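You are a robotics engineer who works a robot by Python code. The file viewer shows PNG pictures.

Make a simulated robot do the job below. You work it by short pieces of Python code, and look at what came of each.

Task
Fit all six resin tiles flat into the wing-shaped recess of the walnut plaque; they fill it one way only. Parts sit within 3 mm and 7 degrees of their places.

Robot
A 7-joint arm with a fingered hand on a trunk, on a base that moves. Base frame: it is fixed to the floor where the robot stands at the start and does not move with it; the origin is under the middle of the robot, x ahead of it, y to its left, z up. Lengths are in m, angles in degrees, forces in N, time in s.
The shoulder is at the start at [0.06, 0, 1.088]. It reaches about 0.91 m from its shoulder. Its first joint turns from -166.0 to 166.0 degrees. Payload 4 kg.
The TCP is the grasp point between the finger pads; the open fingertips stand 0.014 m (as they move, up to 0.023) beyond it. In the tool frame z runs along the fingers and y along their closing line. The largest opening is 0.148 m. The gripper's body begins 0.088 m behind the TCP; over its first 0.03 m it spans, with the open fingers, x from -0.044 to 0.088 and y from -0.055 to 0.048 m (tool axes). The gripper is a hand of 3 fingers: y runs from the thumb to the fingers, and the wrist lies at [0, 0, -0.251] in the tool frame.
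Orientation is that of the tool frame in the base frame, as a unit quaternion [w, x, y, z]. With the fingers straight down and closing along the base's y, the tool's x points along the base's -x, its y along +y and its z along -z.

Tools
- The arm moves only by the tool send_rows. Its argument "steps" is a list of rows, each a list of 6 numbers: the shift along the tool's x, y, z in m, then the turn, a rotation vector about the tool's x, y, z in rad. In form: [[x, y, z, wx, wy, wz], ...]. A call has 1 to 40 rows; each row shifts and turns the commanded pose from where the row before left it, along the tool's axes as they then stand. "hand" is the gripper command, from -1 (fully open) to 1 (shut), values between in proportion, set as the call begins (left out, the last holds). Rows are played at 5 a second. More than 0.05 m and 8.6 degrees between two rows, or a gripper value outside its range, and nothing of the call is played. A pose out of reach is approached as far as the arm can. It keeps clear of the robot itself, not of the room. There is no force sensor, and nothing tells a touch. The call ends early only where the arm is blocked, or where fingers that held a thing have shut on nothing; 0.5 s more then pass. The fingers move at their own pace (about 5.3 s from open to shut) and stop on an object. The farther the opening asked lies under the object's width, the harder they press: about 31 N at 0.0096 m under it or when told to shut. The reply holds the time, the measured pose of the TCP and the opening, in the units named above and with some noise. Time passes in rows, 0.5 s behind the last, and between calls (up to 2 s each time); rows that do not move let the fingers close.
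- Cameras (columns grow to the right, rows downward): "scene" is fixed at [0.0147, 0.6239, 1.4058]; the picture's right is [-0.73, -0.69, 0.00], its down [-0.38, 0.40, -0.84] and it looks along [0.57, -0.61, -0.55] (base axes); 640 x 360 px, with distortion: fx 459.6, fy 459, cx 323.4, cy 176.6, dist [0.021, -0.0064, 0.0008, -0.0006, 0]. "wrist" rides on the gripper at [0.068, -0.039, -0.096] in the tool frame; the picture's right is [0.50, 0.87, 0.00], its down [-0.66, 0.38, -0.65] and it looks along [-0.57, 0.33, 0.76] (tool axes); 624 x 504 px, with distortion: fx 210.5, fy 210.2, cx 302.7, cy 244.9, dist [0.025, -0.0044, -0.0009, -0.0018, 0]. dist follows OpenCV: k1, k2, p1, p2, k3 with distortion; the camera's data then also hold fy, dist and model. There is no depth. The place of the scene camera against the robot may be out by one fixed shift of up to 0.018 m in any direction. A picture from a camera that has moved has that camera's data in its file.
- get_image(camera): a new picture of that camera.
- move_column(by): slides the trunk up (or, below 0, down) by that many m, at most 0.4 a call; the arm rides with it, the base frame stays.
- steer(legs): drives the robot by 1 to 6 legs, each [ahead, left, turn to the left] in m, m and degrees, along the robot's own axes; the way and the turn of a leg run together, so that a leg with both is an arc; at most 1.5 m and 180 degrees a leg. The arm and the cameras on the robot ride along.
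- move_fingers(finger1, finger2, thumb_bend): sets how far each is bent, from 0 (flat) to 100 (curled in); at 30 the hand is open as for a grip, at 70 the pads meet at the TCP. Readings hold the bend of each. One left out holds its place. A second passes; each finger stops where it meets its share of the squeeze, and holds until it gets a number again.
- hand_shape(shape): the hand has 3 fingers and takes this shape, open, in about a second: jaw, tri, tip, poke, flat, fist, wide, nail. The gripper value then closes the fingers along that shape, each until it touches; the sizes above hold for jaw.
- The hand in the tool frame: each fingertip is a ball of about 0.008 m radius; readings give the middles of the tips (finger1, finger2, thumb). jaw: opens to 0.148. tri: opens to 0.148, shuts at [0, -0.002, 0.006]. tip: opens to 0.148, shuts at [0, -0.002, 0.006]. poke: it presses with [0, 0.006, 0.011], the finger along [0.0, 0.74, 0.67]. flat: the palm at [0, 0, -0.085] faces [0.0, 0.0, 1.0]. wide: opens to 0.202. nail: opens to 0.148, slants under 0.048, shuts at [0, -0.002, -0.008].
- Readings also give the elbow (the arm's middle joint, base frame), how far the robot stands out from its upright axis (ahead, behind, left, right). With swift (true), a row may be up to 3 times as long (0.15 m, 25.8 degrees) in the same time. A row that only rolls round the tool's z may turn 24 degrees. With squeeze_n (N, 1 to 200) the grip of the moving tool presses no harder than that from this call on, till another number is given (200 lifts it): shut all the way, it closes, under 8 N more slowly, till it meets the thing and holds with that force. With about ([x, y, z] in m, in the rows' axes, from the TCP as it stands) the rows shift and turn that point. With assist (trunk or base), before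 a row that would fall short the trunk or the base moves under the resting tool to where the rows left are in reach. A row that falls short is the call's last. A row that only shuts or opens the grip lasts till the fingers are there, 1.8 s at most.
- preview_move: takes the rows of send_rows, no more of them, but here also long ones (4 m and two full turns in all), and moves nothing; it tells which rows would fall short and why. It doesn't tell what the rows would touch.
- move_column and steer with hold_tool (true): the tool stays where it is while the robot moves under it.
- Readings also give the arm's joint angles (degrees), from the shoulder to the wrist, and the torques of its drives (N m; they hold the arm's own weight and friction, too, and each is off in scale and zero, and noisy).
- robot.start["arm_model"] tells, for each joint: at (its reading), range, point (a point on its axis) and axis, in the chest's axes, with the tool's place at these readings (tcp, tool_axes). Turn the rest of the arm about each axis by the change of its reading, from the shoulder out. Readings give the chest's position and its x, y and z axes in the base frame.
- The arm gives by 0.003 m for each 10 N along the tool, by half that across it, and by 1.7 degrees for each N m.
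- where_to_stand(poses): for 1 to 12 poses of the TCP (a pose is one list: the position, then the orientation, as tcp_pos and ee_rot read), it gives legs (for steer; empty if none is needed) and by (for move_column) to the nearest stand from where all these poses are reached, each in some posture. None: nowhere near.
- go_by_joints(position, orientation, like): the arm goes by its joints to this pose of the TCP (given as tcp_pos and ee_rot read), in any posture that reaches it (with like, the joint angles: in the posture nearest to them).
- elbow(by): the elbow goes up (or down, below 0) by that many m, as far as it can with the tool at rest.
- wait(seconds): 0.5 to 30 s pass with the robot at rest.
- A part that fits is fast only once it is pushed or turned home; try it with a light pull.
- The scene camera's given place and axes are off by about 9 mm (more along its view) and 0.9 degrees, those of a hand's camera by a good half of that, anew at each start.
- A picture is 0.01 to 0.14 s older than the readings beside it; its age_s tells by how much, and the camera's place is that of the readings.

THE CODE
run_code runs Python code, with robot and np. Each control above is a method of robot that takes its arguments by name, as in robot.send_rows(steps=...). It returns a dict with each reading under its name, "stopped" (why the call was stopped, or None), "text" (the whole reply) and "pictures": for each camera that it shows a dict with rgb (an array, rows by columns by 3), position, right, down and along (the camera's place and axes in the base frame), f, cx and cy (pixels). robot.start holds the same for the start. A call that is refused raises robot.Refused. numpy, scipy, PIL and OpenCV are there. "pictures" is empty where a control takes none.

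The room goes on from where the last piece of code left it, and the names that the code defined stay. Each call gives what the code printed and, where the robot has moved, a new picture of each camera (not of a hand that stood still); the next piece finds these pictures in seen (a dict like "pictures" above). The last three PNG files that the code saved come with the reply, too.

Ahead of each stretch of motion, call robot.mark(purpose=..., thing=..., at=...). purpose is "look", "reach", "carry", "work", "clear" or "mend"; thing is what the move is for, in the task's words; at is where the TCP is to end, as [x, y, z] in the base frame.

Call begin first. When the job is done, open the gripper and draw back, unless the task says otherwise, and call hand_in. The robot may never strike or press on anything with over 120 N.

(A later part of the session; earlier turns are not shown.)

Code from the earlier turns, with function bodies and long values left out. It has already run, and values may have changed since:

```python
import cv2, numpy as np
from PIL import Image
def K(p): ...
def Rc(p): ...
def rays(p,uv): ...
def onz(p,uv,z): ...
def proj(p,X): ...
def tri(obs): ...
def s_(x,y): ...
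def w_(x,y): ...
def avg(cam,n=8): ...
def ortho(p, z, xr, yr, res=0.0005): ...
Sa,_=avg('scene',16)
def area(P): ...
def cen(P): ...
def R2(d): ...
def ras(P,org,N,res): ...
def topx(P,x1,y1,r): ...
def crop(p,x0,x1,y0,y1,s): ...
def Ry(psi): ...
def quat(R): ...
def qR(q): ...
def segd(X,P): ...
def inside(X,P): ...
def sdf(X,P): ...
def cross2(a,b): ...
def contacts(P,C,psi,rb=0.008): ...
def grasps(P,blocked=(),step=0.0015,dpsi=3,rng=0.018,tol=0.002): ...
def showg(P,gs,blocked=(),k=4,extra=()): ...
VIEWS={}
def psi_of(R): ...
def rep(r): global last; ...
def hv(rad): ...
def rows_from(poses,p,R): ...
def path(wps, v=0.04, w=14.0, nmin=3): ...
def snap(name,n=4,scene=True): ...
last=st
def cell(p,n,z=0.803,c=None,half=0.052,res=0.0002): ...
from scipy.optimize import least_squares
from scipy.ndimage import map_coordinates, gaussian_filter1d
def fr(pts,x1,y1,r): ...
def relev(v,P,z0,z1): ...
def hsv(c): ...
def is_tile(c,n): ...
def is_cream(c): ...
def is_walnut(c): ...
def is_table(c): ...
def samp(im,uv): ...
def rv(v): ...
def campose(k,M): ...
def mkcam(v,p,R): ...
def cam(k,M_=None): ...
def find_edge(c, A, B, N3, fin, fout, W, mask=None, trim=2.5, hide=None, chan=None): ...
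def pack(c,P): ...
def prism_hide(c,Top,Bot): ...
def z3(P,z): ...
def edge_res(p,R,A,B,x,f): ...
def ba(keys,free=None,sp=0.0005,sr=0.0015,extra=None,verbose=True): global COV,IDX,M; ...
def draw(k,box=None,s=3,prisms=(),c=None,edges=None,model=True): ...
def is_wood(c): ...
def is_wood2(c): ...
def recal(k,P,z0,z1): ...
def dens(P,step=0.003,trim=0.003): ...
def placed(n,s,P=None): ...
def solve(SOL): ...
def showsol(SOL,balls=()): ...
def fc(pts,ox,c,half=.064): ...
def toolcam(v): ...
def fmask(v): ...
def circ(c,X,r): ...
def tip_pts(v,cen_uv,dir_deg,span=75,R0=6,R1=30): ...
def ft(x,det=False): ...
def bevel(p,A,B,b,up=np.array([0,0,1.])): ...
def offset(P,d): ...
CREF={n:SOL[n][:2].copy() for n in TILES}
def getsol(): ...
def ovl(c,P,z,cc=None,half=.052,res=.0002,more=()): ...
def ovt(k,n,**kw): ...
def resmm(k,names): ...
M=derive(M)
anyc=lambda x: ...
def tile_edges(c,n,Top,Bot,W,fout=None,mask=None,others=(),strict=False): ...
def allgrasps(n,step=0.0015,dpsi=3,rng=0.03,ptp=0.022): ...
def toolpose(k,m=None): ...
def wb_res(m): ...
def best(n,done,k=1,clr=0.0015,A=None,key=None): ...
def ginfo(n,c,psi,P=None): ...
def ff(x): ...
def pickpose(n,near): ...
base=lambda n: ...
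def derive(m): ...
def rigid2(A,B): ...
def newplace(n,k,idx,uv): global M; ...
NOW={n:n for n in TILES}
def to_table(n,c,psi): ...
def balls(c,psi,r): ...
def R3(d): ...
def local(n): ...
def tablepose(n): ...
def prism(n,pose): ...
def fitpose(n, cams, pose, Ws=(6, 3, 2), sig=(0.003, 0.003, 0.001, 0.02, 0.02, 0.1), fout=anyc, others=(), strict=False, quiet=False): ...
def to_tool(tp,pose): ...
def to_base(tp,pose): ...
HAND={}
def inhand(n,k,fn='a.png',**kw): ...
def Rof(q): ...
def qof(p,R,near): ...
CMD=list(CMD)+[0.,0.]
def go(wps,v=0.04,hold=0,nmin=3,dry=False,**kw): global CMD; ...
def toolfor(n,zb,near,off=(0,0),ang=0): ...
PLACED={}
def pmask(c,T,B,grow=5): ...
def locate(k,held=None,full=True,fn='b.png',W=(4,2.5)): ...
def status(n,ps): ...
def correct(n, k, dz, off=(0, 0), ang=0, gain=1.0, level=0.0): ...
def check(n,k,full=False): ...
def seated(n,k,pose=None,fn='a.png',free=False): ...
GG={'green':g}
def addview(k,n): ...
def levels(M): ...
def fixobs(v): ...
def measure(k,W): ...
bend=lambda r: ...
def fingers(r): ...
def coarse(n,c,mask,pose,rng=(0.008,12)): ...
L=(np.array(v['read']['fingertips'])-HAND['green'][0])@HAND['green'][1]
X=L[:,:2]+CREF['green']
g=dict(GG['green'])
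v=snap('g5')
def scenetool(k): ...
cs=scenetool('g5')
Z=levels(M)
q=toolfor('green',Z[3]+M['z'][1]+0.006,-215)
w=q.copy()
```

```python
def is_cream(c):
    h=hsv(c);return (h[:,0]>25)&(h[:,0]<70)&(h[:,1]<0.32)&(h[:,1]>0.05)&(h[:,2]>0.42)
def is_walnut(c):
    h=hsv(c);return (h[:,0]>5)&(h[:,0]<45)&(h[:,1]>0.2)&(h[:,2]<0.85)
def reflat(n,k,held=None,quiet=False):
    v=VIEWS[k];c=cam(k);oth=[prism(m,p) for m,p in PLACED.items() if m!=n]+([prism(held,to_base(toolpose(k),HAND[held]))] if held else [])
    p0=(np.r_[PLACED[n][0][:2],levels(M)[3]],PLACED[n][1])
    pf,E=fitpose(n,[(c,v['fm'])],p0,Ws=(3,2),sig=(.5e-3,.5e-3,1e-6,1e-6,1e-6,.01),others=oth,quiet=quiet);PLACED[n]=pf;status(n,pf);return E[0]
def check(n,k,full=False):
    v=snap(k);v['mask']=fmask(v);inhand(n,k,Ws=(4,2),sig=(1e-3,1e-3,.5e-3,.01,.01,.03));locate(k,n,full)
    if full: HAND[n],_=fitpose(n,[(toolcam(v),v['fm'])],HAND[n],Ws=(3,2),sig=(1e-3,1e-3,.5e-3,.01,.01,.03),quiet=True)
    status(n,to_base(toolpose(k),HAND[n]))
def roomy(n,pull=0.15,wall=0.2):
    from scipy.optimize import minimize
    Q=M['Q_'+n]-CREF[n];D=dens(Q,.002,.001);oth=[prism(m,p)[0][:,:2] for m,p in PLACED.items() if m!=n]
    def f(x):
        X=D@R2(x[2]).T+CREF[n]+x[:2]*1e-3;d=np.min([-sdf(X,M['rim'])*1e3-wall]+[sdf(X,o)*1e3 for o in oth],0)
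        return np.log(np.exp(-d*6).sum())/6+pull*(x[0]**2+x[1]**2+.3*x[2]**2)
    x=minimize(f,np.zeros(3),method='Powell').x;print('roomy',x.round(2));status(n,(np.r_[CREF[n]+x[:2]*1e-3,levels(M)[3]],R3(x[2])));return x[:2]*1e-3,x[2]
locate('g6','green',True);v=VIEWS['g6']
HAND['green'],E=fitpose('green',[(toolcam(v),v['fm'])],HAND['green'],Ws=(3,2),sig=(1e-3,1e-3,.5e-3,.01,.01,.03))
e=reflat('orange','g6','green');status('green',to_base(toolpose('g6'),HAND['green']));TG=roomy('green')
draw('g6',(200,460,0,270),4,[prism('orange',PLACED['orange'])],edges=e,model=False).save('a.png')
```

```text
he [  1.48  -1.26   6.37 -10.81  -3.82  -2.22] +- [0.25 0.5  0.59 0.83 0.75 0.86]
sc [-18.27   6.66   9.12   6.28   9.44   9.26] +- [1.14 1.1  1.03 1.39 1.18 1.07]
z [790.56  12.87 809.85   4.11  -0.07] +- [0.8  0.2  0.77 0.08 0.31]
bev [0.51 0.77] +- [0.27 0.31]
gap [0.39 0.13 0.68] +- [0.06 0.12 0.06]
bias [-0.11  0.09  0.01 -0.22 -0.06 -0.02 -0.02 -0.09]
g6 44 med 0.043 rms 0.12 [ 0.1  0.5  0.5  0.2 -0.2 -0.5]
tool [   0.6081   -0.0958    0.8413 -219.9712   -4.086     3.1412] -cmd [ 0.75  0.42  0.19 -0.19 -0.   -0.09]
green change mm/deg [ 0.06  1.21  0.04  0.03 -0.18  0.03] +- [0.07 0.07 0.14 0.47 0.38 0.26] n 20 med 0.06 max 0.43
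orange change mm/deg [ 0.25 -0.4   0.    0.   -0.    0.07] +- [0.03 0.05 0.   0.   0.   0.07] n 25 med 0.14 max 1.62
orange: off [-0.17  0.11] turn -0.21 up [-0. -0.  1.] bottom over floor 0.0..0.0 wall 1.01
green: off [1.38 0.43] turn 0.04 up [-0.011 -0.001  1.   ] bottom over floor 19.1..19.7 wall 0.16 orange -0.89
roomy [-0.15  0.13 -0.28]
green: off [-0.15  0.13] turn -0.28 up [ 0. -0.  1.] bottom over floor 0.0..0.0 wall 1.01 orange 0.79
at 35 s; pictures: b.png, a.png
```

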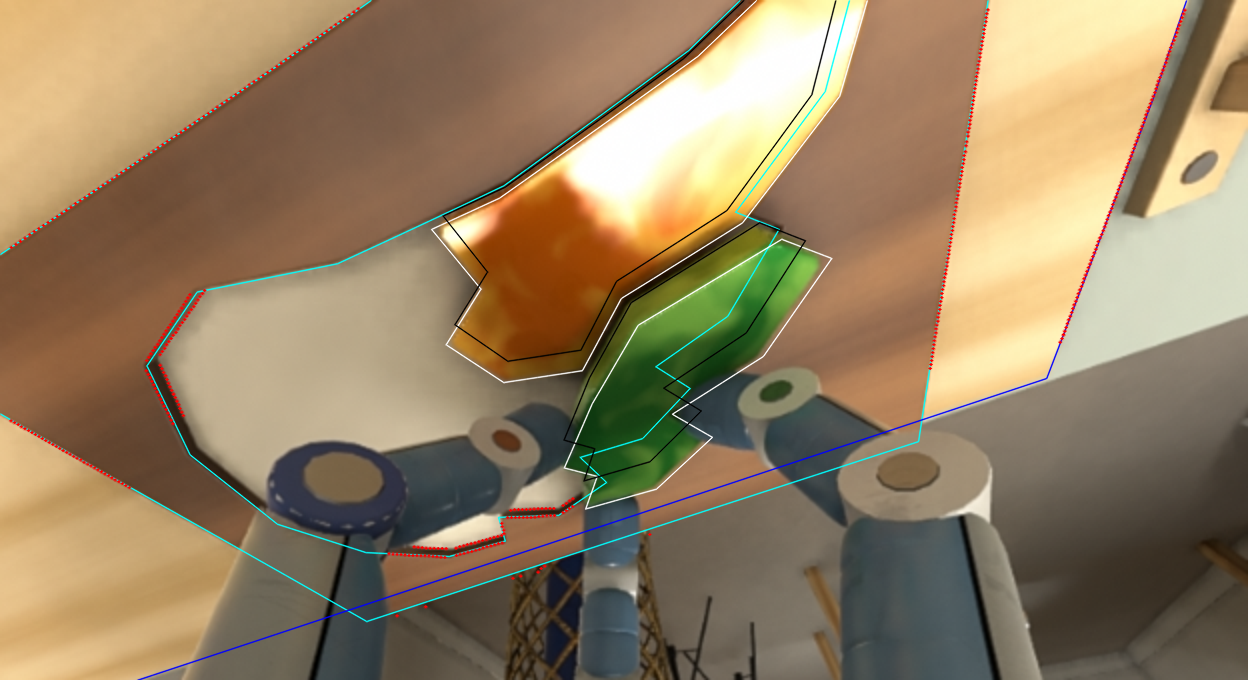

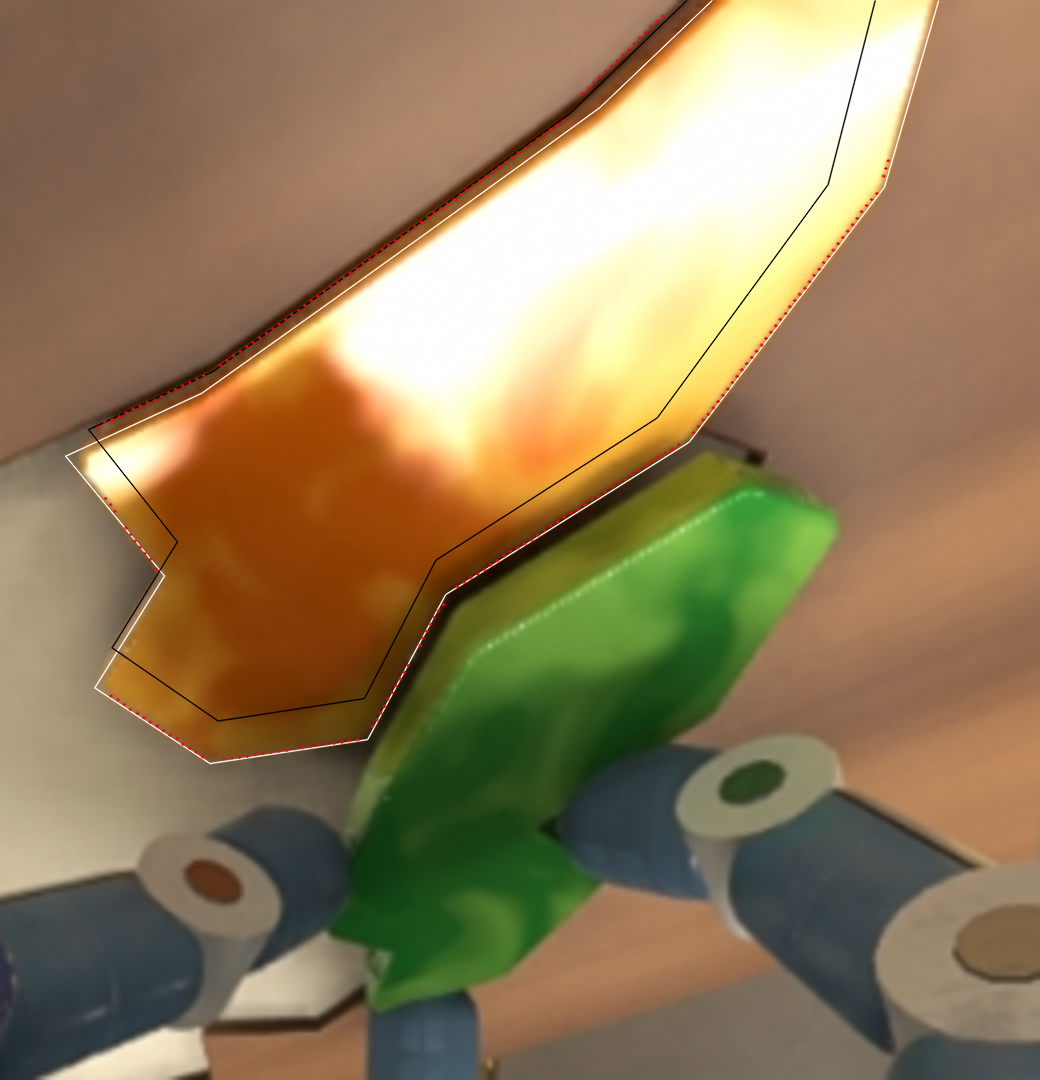

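```python
off=TG[0]+[-.0003,-.0002]
go([correct('green','g6',-0.004,off,TG[1],level=.5),correct('green','g6',-0.0135,off,TG[1],level=.5)],v=0.005)
check('green','g7');reflat('orange','g7','green');
```

```text
rows 4 cmd [0.6057, -0.0966, 0.8277, -220.0934, -4.0897, 3.5763]
t 35.6 stop None tcp [0.6055, -0.0955, 0.8283] psi 139.71 z [-0.0672 -0.0732 -0.995 ] w 0.0289 bend [56.0, 63.0, 64.0] 
 tips [[0.0288, 0.0151, 0.0066], [-0.0156, 0.0112, 0.0078], [0.0006, -0.0171, 0.0041]] 
 q [-16.7, 43.8, -37.8, 111.4, 33.2, 39.2, 89.7] tau [-0.12, -14.59, -3.48, -2.96, -0.04, -0.08, -0.05] chest [0.1409, 0.0204, 1.0878]
green change mm/deg [-0.62 -0.04 -0.51  0.23 -0.04 -0.3 ] +- [0.11 0.1  0.16 0.48 0.39 0.28] n 20 med 0.12 max 1.61
 tips: off the side [6.  5.  5.5] height [11.7 10.2 11. ] tile up in tool [-0.0022  0.1011 -0.9949]
bias [-0.11  0.09  0.01 -0.22 -0.06 -0.02 -0.02 -0.09]
g7 43 med 0.04 rms 0.12 [ 0.4 -0.2  0.3 -1.2 -1.1 -0.2]
tool [   0.6059   -0.0951    0.829  -220.2113   -4.1579    3.7356] -cmd [ 0.15  1.45  1.31 -0.12 -0.07  0.16]
green: off [-1.72  0.92] turn -0.51 up [-0.002 -0.003  1.   ] bottom over floor 6.4..6.5 wall -0.28 orange 1.17
orange change mm/deg [-0.08  0.22  0.    0.   -0.   -0.19] +- [0.03 0.05 0.   0.   0.   0.07] n 20 med 0.18 max 1.92
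orange: off [-0.26  0.33] turn -0.40 up [-0. -0.  1.] bottom over floor 0.0..0.0 wall 0.99
at 36 s; pictures: scene, wrist, a.png, b.png
```

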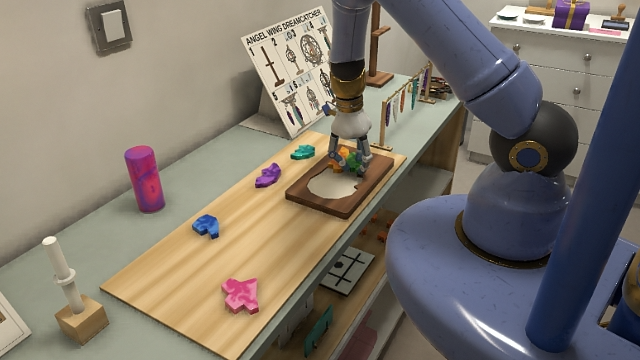

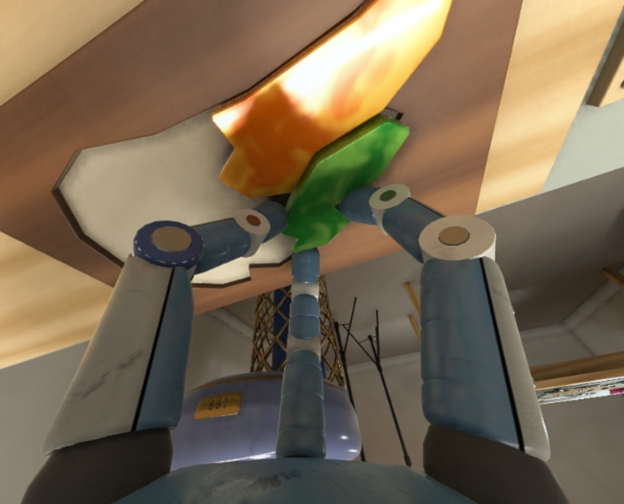

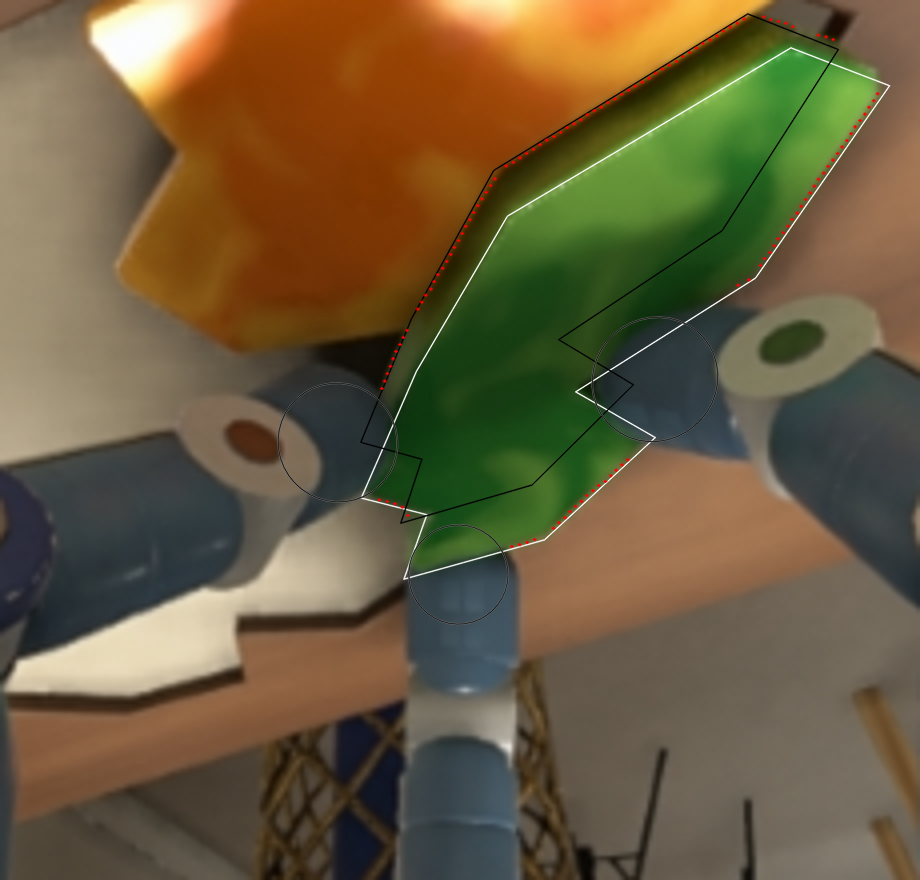

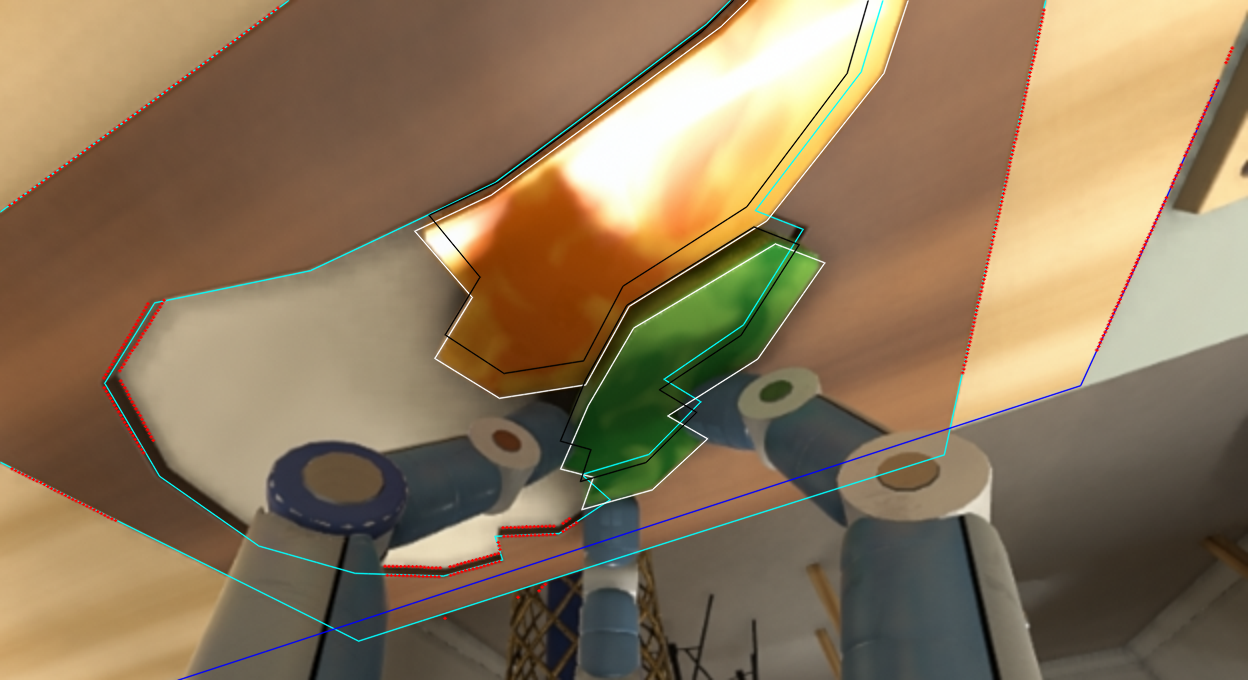

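```python
def moved(n,k0,k1):
    c=toolcam(VIEWS[k0]);T,B=prism(n,HAND[n]);m=np.zeros((504,624),np.uint8);cv2.fillPoly(m,[proj(c,T).round().astype(np.int32)],1);m=(cv2.erode(m,np.ones((5,5),np.uint8))>0)&~VIEWS[k0]['fm']
    def pre(k): g=np.log(VIEWS[k]['rgb'].mean(-1).astype(np.float32)+5);return cv2.GaussianBlur(g,(0,0),.8)-cv2.GaussianBlur(g,(0,0),2)
    a,b=pre(k0),pre(k1);y,x=np.nonzero(m)
    r=least_squares(lambda d:map_coordinates(b,[y+d[1]+d[2]*(x-x.mean())/57.3,x+d[0]-d[2]*(y-y.mean())/57.3],order=3,output=float)*d[3]-a[y,x],[0.01,0.01,0.01,1],loss='soft_l1',f_scale=.005);print('moved in hand px,px,deg',r.x.round(2))
def refit(n,k):
    v=VIEWS[k];HAND[n],_=fitpose(n,[(toolcam(v),v['fm'])],HAND[n],Ws=(3,2),sig=(1e-3,1e-3,1e-3,.015,.015,.03))
def check2(n,k,k0):
    snap(k);locate(k,n,False);moved(n,k0,k);status(n,to_base(toolpose(k),HAND[n]))
    tp=toolpose(k);print('ball bottoms over rim',((tp[0]+np.array(last['fingertips'])@tp[1].T)[:,2]*1e3-8-levels(M)[2]*1e3).round(1))
    draw(k,(190,430,90,320),4,[prism(n,to_base(tp,HAND[n]))]).save('a.png')
refit('green','g6');moved('green','g6','g7');status('green',to_base(toolpose('g7'),HAND['green']));TG=roomy('green')
tp=toolpose('g7');print(((tp[0]+np.array(last['fingertips'])@tp[1].T)[:,2]*1e3-8-levels(M)[2]*1e3).round(1))
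```

```text
green change mm/deg [ 0.63  0.06  0.5  -0.09 -0.07  0.29] +- [0.07 0.08 0.15 0.61 0.43 0.32] n 20 med 0.06 max 0.42
moved in hand px,px,deg [ 0.04  0.05 -0.01  0.98]
green: off [-1.1   0.97] turn -0.22 up [-0.003 -0.002  1.   ] bottom over floor 6.9..7.0 wall 0.29 orange 0.97
roomy [-0.18  0.24 -0.4 ]
green: off [-0.18  0.24] turn -0.40 up [ 0. -0.  1.] bottom over floor 0.0..0.0 wall 1.00 orange 0.80
[6.  4.5 5.4]
at 36 s; pictures: none, as the robot has not moved
```

```python
go([correct('green','g7',-0.0015,*TG),correct('green','g7',-0.0048,*TG)],v=0.002)
check2('green','g8','g6')
```

```text
rows 4 cmd [0.6067, -0.0972, 0.8229, -220.2642, -4.0786, 3.5887]
t 36.9 stop None tcp [0.6047, -0.0968, 0.8253] psi 139.7 z [-0.0691 -0.0725 -0.995 ] w 0.0299 bend [58.0, 63.0, 64.0] 
 tips [[0.0267, 0.0127, 0.0067], [-0.0157, 0.0108, 0.0076], [0.0005, -0.0229, 0.0076]] 
 q [-16.2, 44.4, -37.4, 111.2, 33.4, 39.0, 89.4] tau [-0.31, -12.42, -2.77, -2.89, 0.11, -0.28, 0.02] chest [0.1404, 0.0205, 1.0879]
bias [-0.11  0.09  0.01 -0.22 -0.06 -0.02 -0.02 -0.09]
g8 44 med 0.066 rms 0.15 [-0.6 -0.   0.8 -0.6  1.3  1.7]
tool [   0.6056   -0.0968    0.8253 -220.1437   -4.0627    3.9683] -cmd [-1.15  0.45  2.43  0.12  0.02  0.38]
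moved in hand px,px,deg [ 1.93 -1.13 -2.69  0.07]
green: off [-1.47 -0.65] turn -0.17 up [ 0.001 -0.004  1.   ] bottom over floor 3.0..3.3 wall -0.47 orange 2.19
ball bottoms over rim [ 1.9  1.1 -2.3]
at 37 s; pictures: scene, wrist, b.png, a.png
```

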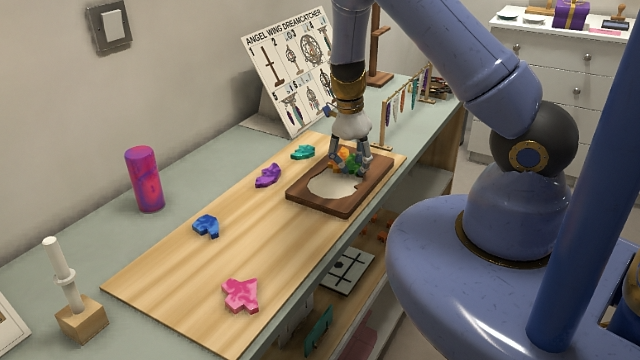

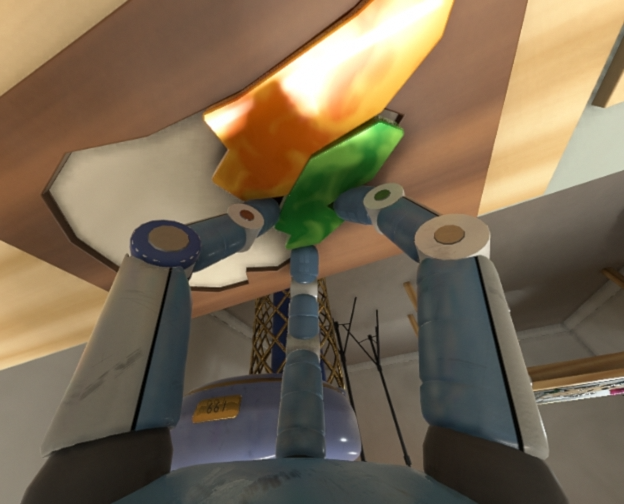

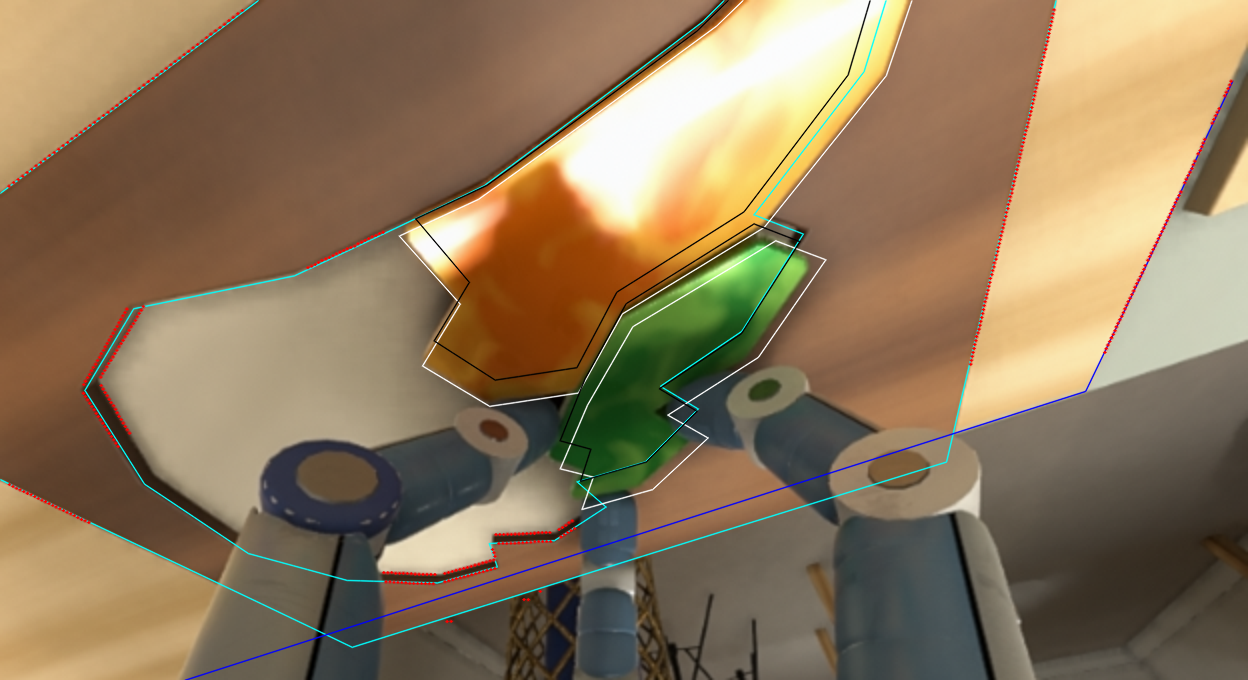

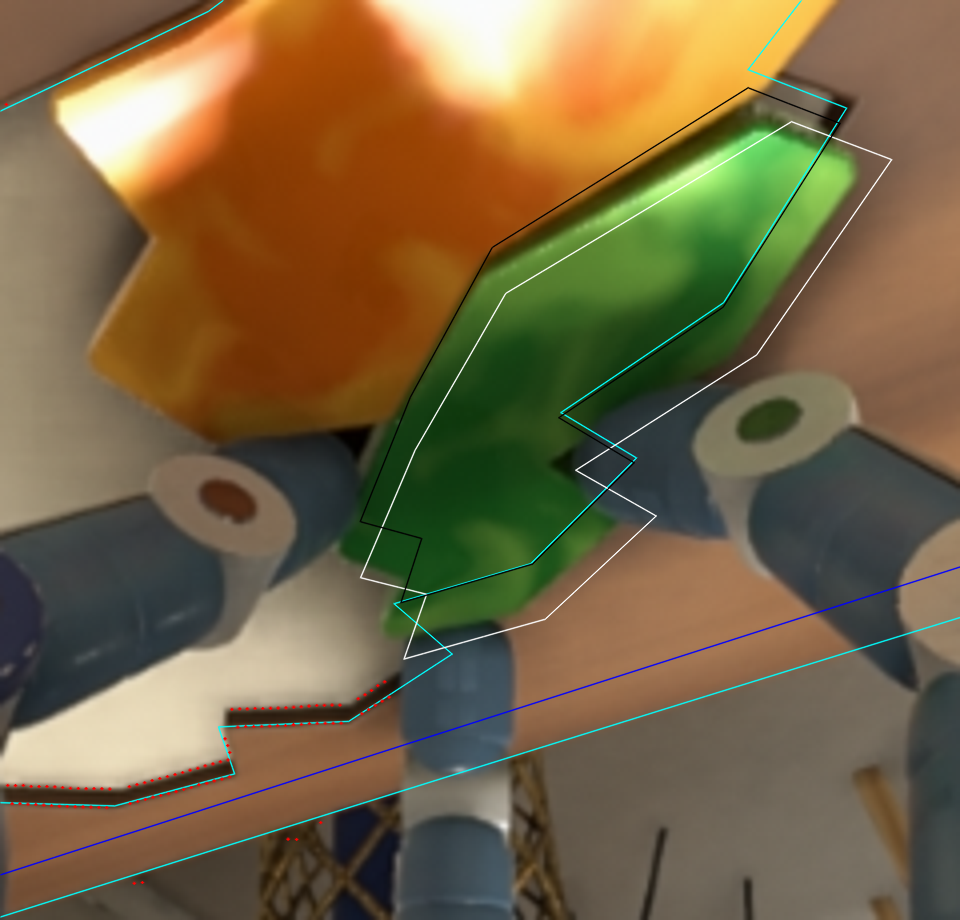

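```python
v=VIEWS['g8'];c=cam('g8');Z=levels(M)
ps,E=fitpose('green',[(c,v['fm'])],(np.r_[CREF['green']+[0,.002],Z[3]+.002],np.eye(3)),Ws=(6,4,3,2),sig=(3e-3,3e-3,3e-3,.08,.08,.08),others=[prism('orange',PLACED['orange'])],strict=True);status('green',ps)
po,E2=fitpose('orange',[(c,v['fm'])],PLACED['orange'],Ws=(6,4,3,2),sig=(3e-3,3e-3,3e-3,.08,.08,.08),others=[prism('green',ps)]);status('orange',po)
draw('g8',(190,450,0,270),4,[prism('green',ps),prism('orange',po)],edges=E[0]+E2[0]).save('a.png')
Image.fromarray(np.hstack([np.array(crop(VIEWS[k]['scene'],315,385,120,195,11)) for k in('g7','g8')])).save('b.png')
```

```text
green change mm/deg [-0.57 -0.53  0.44 -5.06  2.85 -1.85] +- [0.15 0.17 0.45 1.65 0.88 0.65] n 11 med 0.04 max 0.14
green: off [-0.57  1.47] turn -1.98 up [0.051 0.087 0.995] bottom over floor 0.4..4.3 wall 0.73 orange 0.13
orange change mm/deg [ 0.19  0.45  0.03 -2.3   1.87 -0.27] +- [0.13 0.12 0.13 0.99 1.15 0.16] n 16 med 0.13 max 2.17
orange: off [-0.06  0.78] turn -0.70 up [0.033 0.04  0.999] bottom over floor -1.8..1.5 wall 0.68
at 37 s; pictures: a.png, b.png
```

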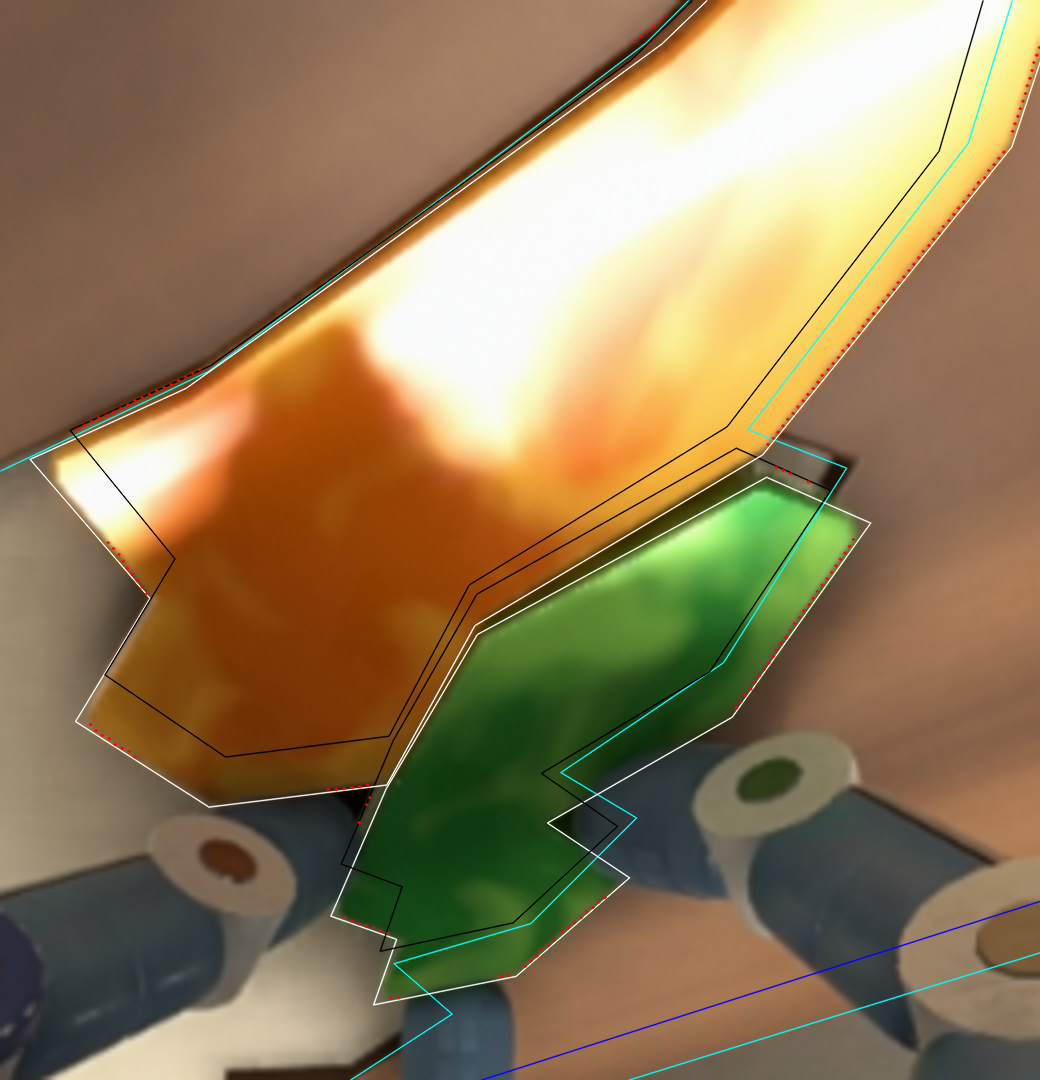

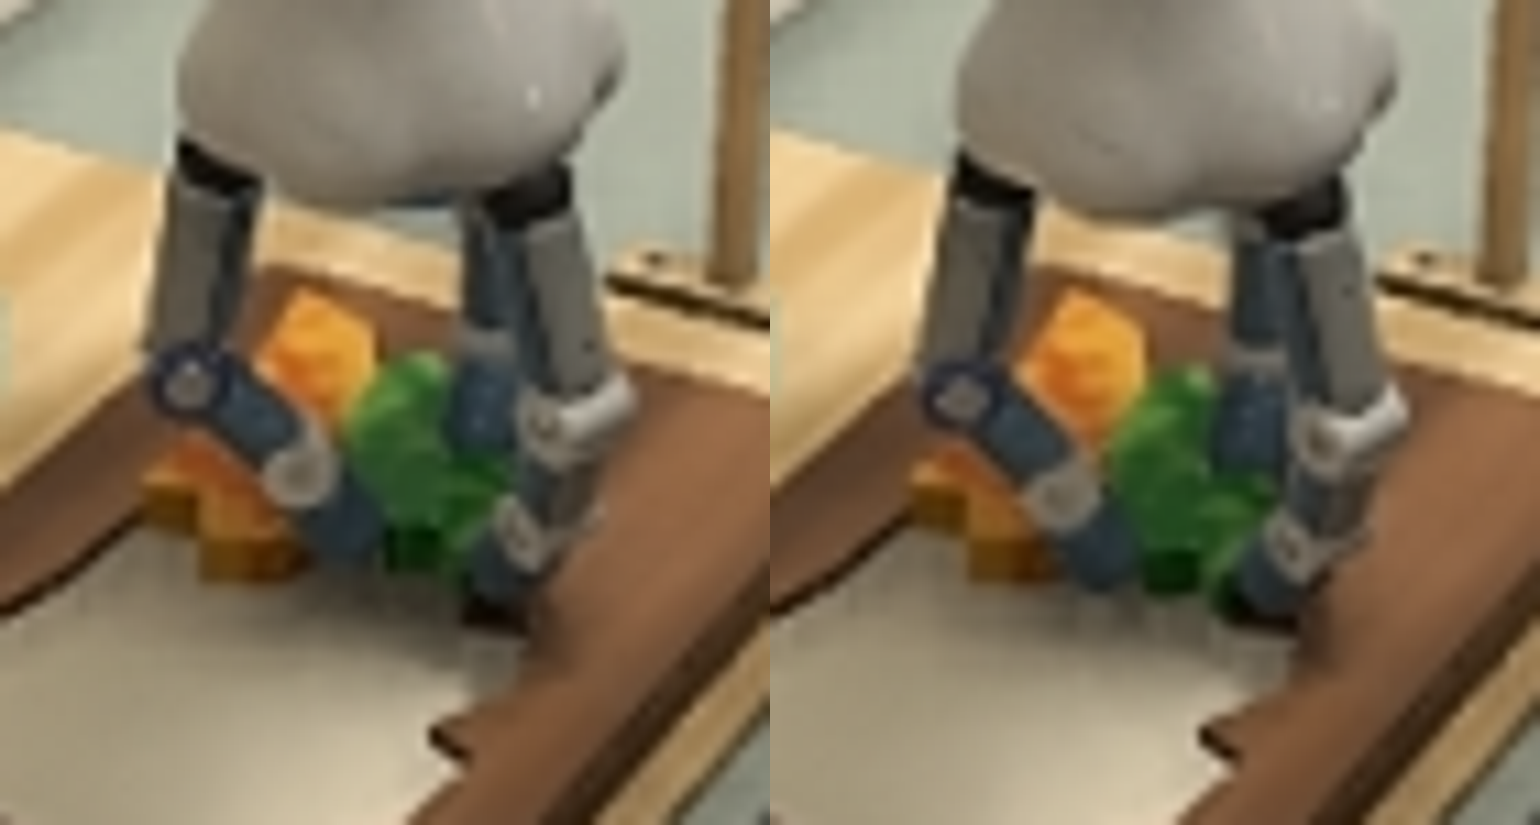

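```python
HAND['green']=to_tool(toolpose('g8'),ps)
q=np.array(CMD)+[-.0006,-.001,.0022,1.0,0,0]
go([q],nmin=2)
def heldfit(n,k,Ws=(5,3,2),box=(190,450,60,300)):
    v=VIEWS[k];tp=toolpose(k)
    ps,E=fitpose(n,[(cam(k),v['fm'])],to_base(tp,HAND[n]),Ws=Ws,sig=(2e-3,2e-3,2e-3,.05,.05,.05),others=[prism(m,p) for m,p in PLACED.items() if m!=n],strict=True);status(n,ps);HAND[n]=to_tool(tp,ps)
    draw(k,box,4,[prism(n,ps)],edges=E[0]).save('a.png')
    print('ball bottoms over rim',((tp[0]+np.array(last['fingertips'])@tp[1].T)[:,2]*1e3-8-levels(M)[2]*1e3).round(1))
snap('g9');locate('g9','green',False);heldfit('green','g9')
```

```text
rows 2 cmd [0.6061, -0.0982, 0.8251, -219.2642, -4.0786, 3.5887]
t 37.9 stop None tcp [0.6048, -0.0969, 0.8258] psi 140.43 z [-0.0655 -0.0699 -0.9954] w 0.0284 bend [57.0, 63.0, 65.0] 
 tips [[0.0282, 0.0128, 0.0063], [-0.0156, 0.011, 0.0081], [-0.0006, -0.0197, 0.007]] 
 q [-16.1, 44.2, -37.3, 111.3, 33.2, 39.0, 88.9] tau [0.9, -13.43, -3.61, -2.14, -0.43, 0.22, -0.04] chest [0.141, 0.0205, 1.0878]
bias [-0.11  0.09  0.01 -0.22 -0.06 -0.02 -0.02 -0.09]
g9 42 med 0.059 rms 0.13 [-0.8  0.1 -0.4  0.9 -0.1 -1. ]
tool [   0.6055   -0.0967    0.8259 -219.5573   -4.1088    3.9234] -cmd [-0.65  1.57  0.74 -0.29 -0.03  0.33]
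green change mm/deg [ 0.11 -0.26  0.64  0.28 -3.47  1.52] +- [0.18 0.19 0.57 1.64 1.02 0.72] n 11 med 0.08 max 0.24
green: off [-0.35  1.59] turn 0.42 up [-0.011  0.084  0.996] bottom over floor 0.8..6.7 wall 0.85 orange -0.08
ball bottoms over rim [ 2.8  1.1 -0.9]
at 38 s; pictures: scene, wrist, b.png, a.png
```

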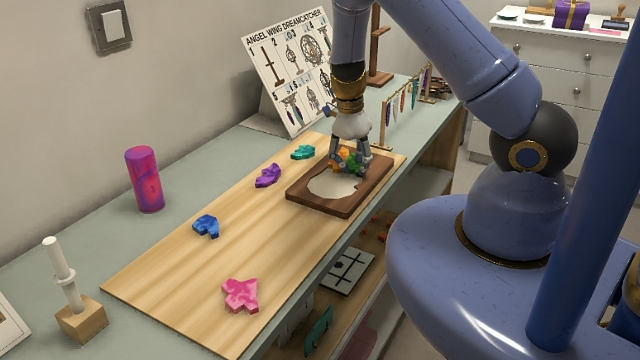

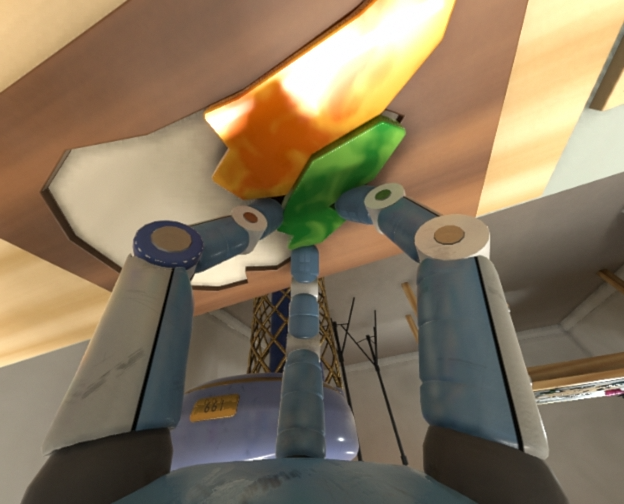

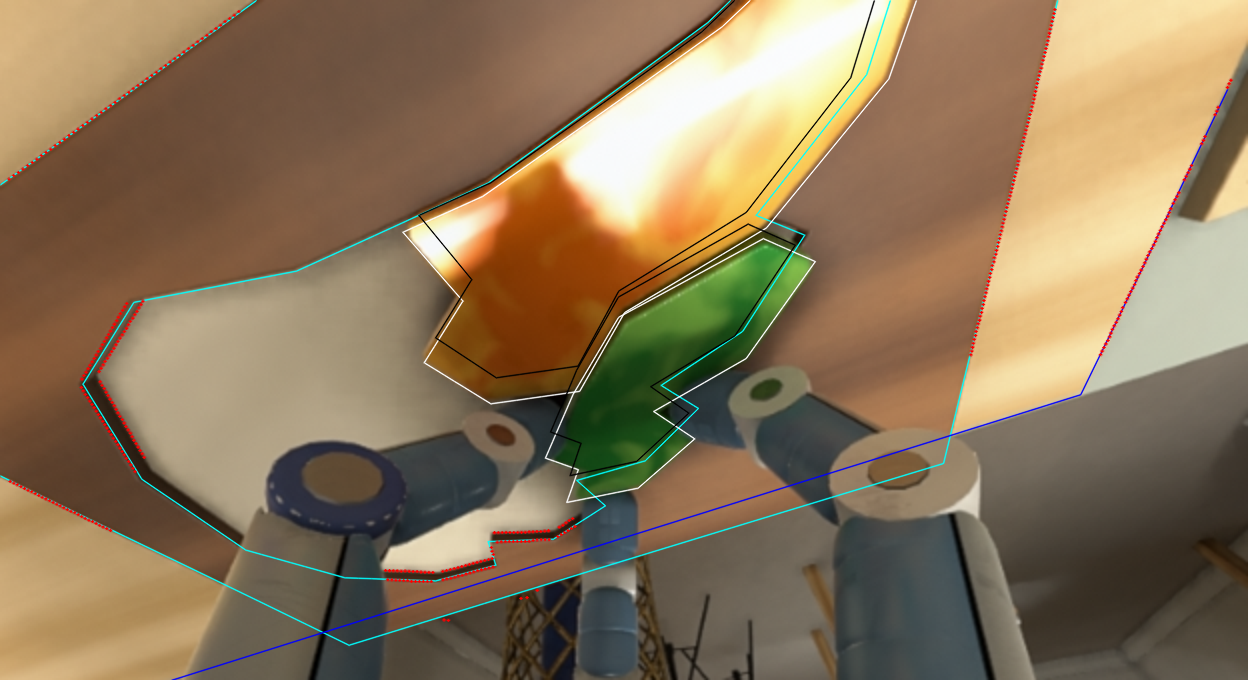

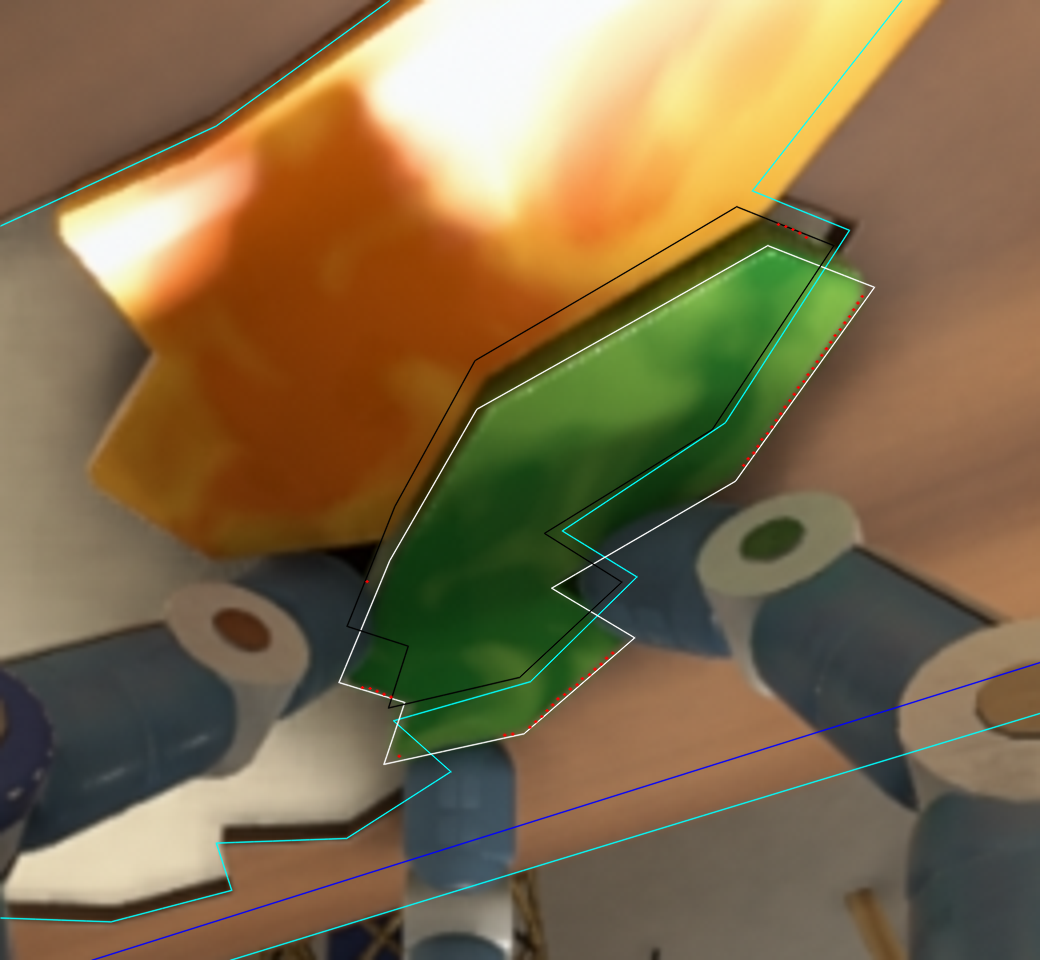

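```python
robot.mark(purpose='clear',thing='green resin tile',at=[float(CMD[0]),float(CMD[1]),0.85])
fingers([0.036,0.0235,0.0235])
snap('g10');PLACED['green']=(np.r_[CREF['green'],levels(M)[3]],np.eye(3));locate('g10',None,False);seated('green','g10');
```

```text
t 39.2 stop None tcp [0.6043, -0.0965, 0.8252] psi 140.68 z [-0.0672 -0.0693 -0.9953] w 0.0394 bend [54.0, 62.0, 61.0] 
 tips [[0.0326, 0.0163, 0.0081], [-0.0169, 0.0139, 0.0076], [-0.0001, -0.0274, 0.0087]] 
 q [-16.0, 44.1, -37.3, 111.3, 33.1, 39.0, 88.5] tau [0.27, -13.98, -3.05, -3.43, 0.26, -0.61, -0.01] chest [0.1405, 0.0205, 1.0878]
bias [-0.11  0.09  0.01 -0.22 -0.06 -0.02 -0.02 -0.09]
g10 38 med 0.08 rms 0.87 [-0.8 -1.1 -0.2 -0.7  1.4 -0.7]
tool [   0.6047   -0.0968    0.8262 -219.1081   -4.1365    4.0021] -cmd [-1.44  1.48  1.1   0.16 -0.06  0.41]
green change mm/deg [ 1.67  1.3   2.41 -3.3  -0.6   2.26] +- [0.11 0.11 0.26 0.9  0.54 0.34] n 15 med 0.12 max 0.5
green: off [1.67 1.3 ] turn 2.27 up [-0.012  0.057  0.998] bottom over floor 0.4..4.6 wall -0.30 orange -2.73
green change mm/deg [-1.63 -0.2   0.    0.    0.   -1.63] +- [0.06 0.06 0.   0.   0.   0.1 ] n 15 med 0.13 max 0.37
green: off [0.05 1.04] turn 0.64 up [ 0. -0.  1.] bottom over floor 0.0..0.0 wall 1.04 orange -0.24
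at 39 s; pictures: scene, wrist, b.png, a.png
```

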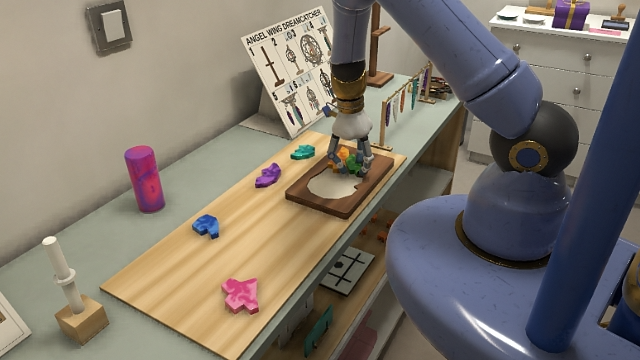

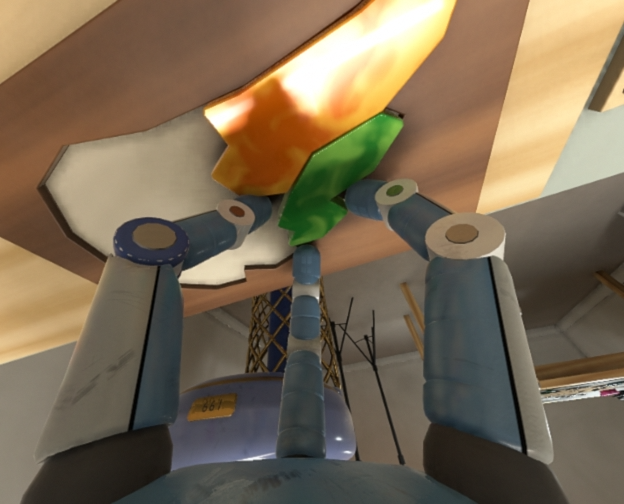

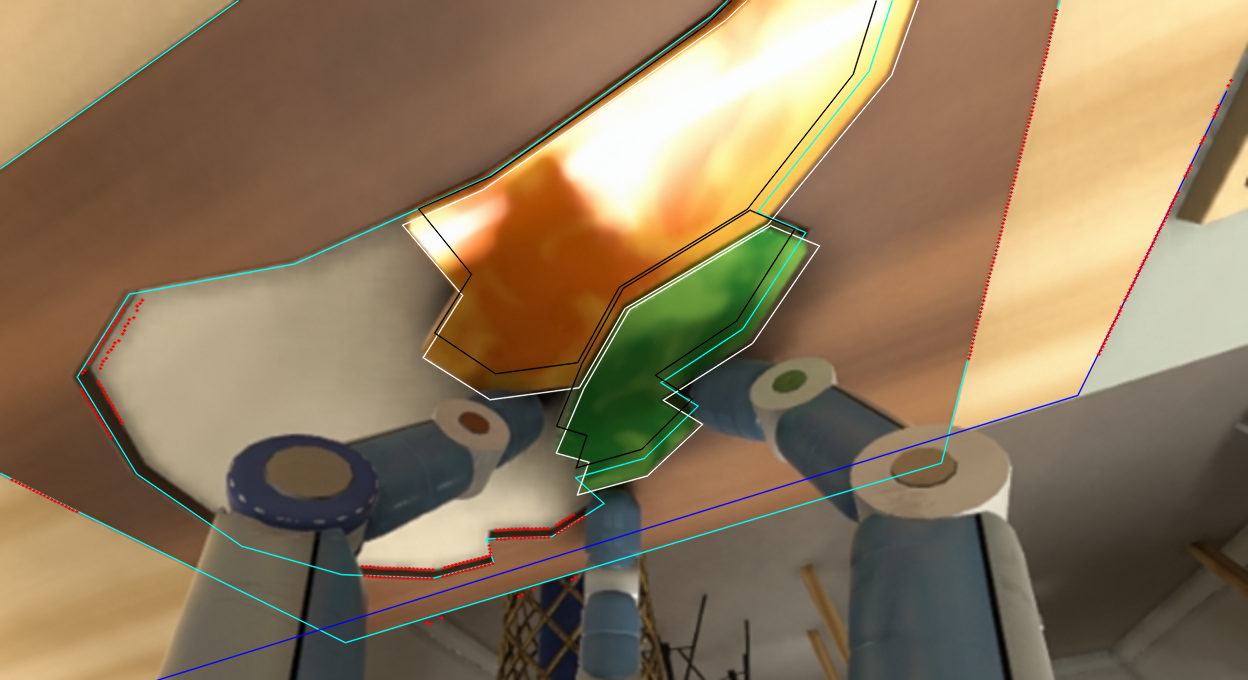

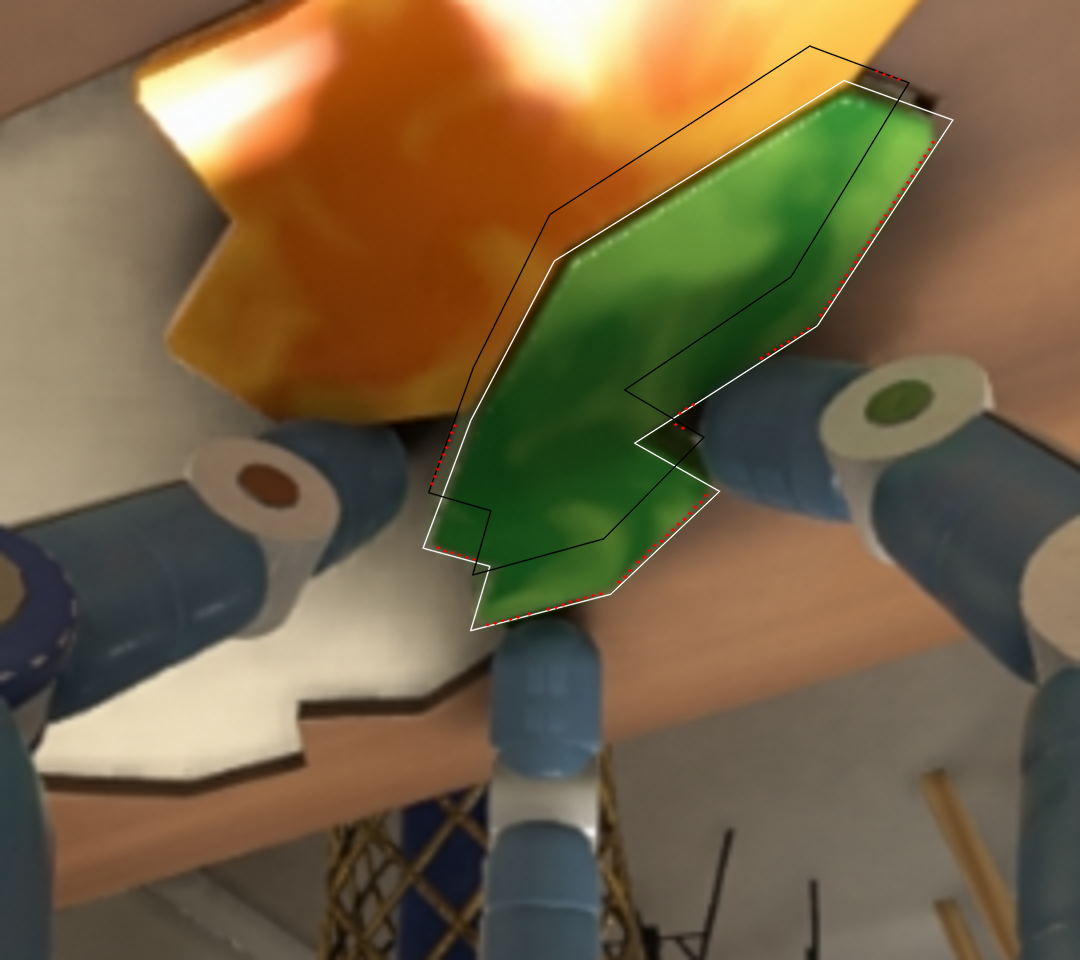

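```python
def shift(a,b,x0,x1,y0,y1):
    def pre(im): g=np.log(im.mean(-1).astype(np.float32)+5);return cv2.GaussianBlur(g,(0,0),.8)-cv2.GaussianBlur(g,(0,0),3)
    a,b=pre(a),pre(b);y,x=np.mgrid[y0:y1,x0:x1].reshape(2,-1)
    return least_squares(lambda d:map_coordinates(b,[y+d[1],x+d[0]],order=3,output=float)*d[2]-a[y,x],[0.01,0.01,1],loss='soft_l1',f_scale=.02).x.round(2)
for k in('o8','g1','g6','g7','g8','g9','g10'):
    b=VIEWS[k]['scene']['rgb'];print(k,shift(Sa['rgb'],b,279,298,183,205),shift(Sa['rgb'],b,336,358,205,224),shift(Sa['rgb'],b,384,400,154,170))
```

```text
o8 [ 0.01 -0.    1.01] [ 0.04 -0.02  1.07] [-0.01  0.02  1.  ]
g1 [ 0.01 -0.01  0.98] [-0.   -0.01  0.99] [-0.    0.01  1.  ]
g6 [0.02 0.01 1.02] [ 0.01 -0.02  0.99] [-0.01  0.01  1.  ]
g7 [ 0.02 -0.    1.01] [ 0.   -0.02  1.  ] [-0.01  0.    1.  ]
g8 [0.02 0.01 1.01] [ 0.01 -0.02  0.99] [-0.01  0.    1.  ]
g9 [0.01 0.01 1.02] [ 0.01 -0.02  0.99] [-0.01 -0.    1.  ]
g10 [0.02 0.01 1.02] [ 0.01 -0.02  0.99] [-0.02 -0.01  1.  ]
at 39 s; pictures: none, as the robot has not moved
```

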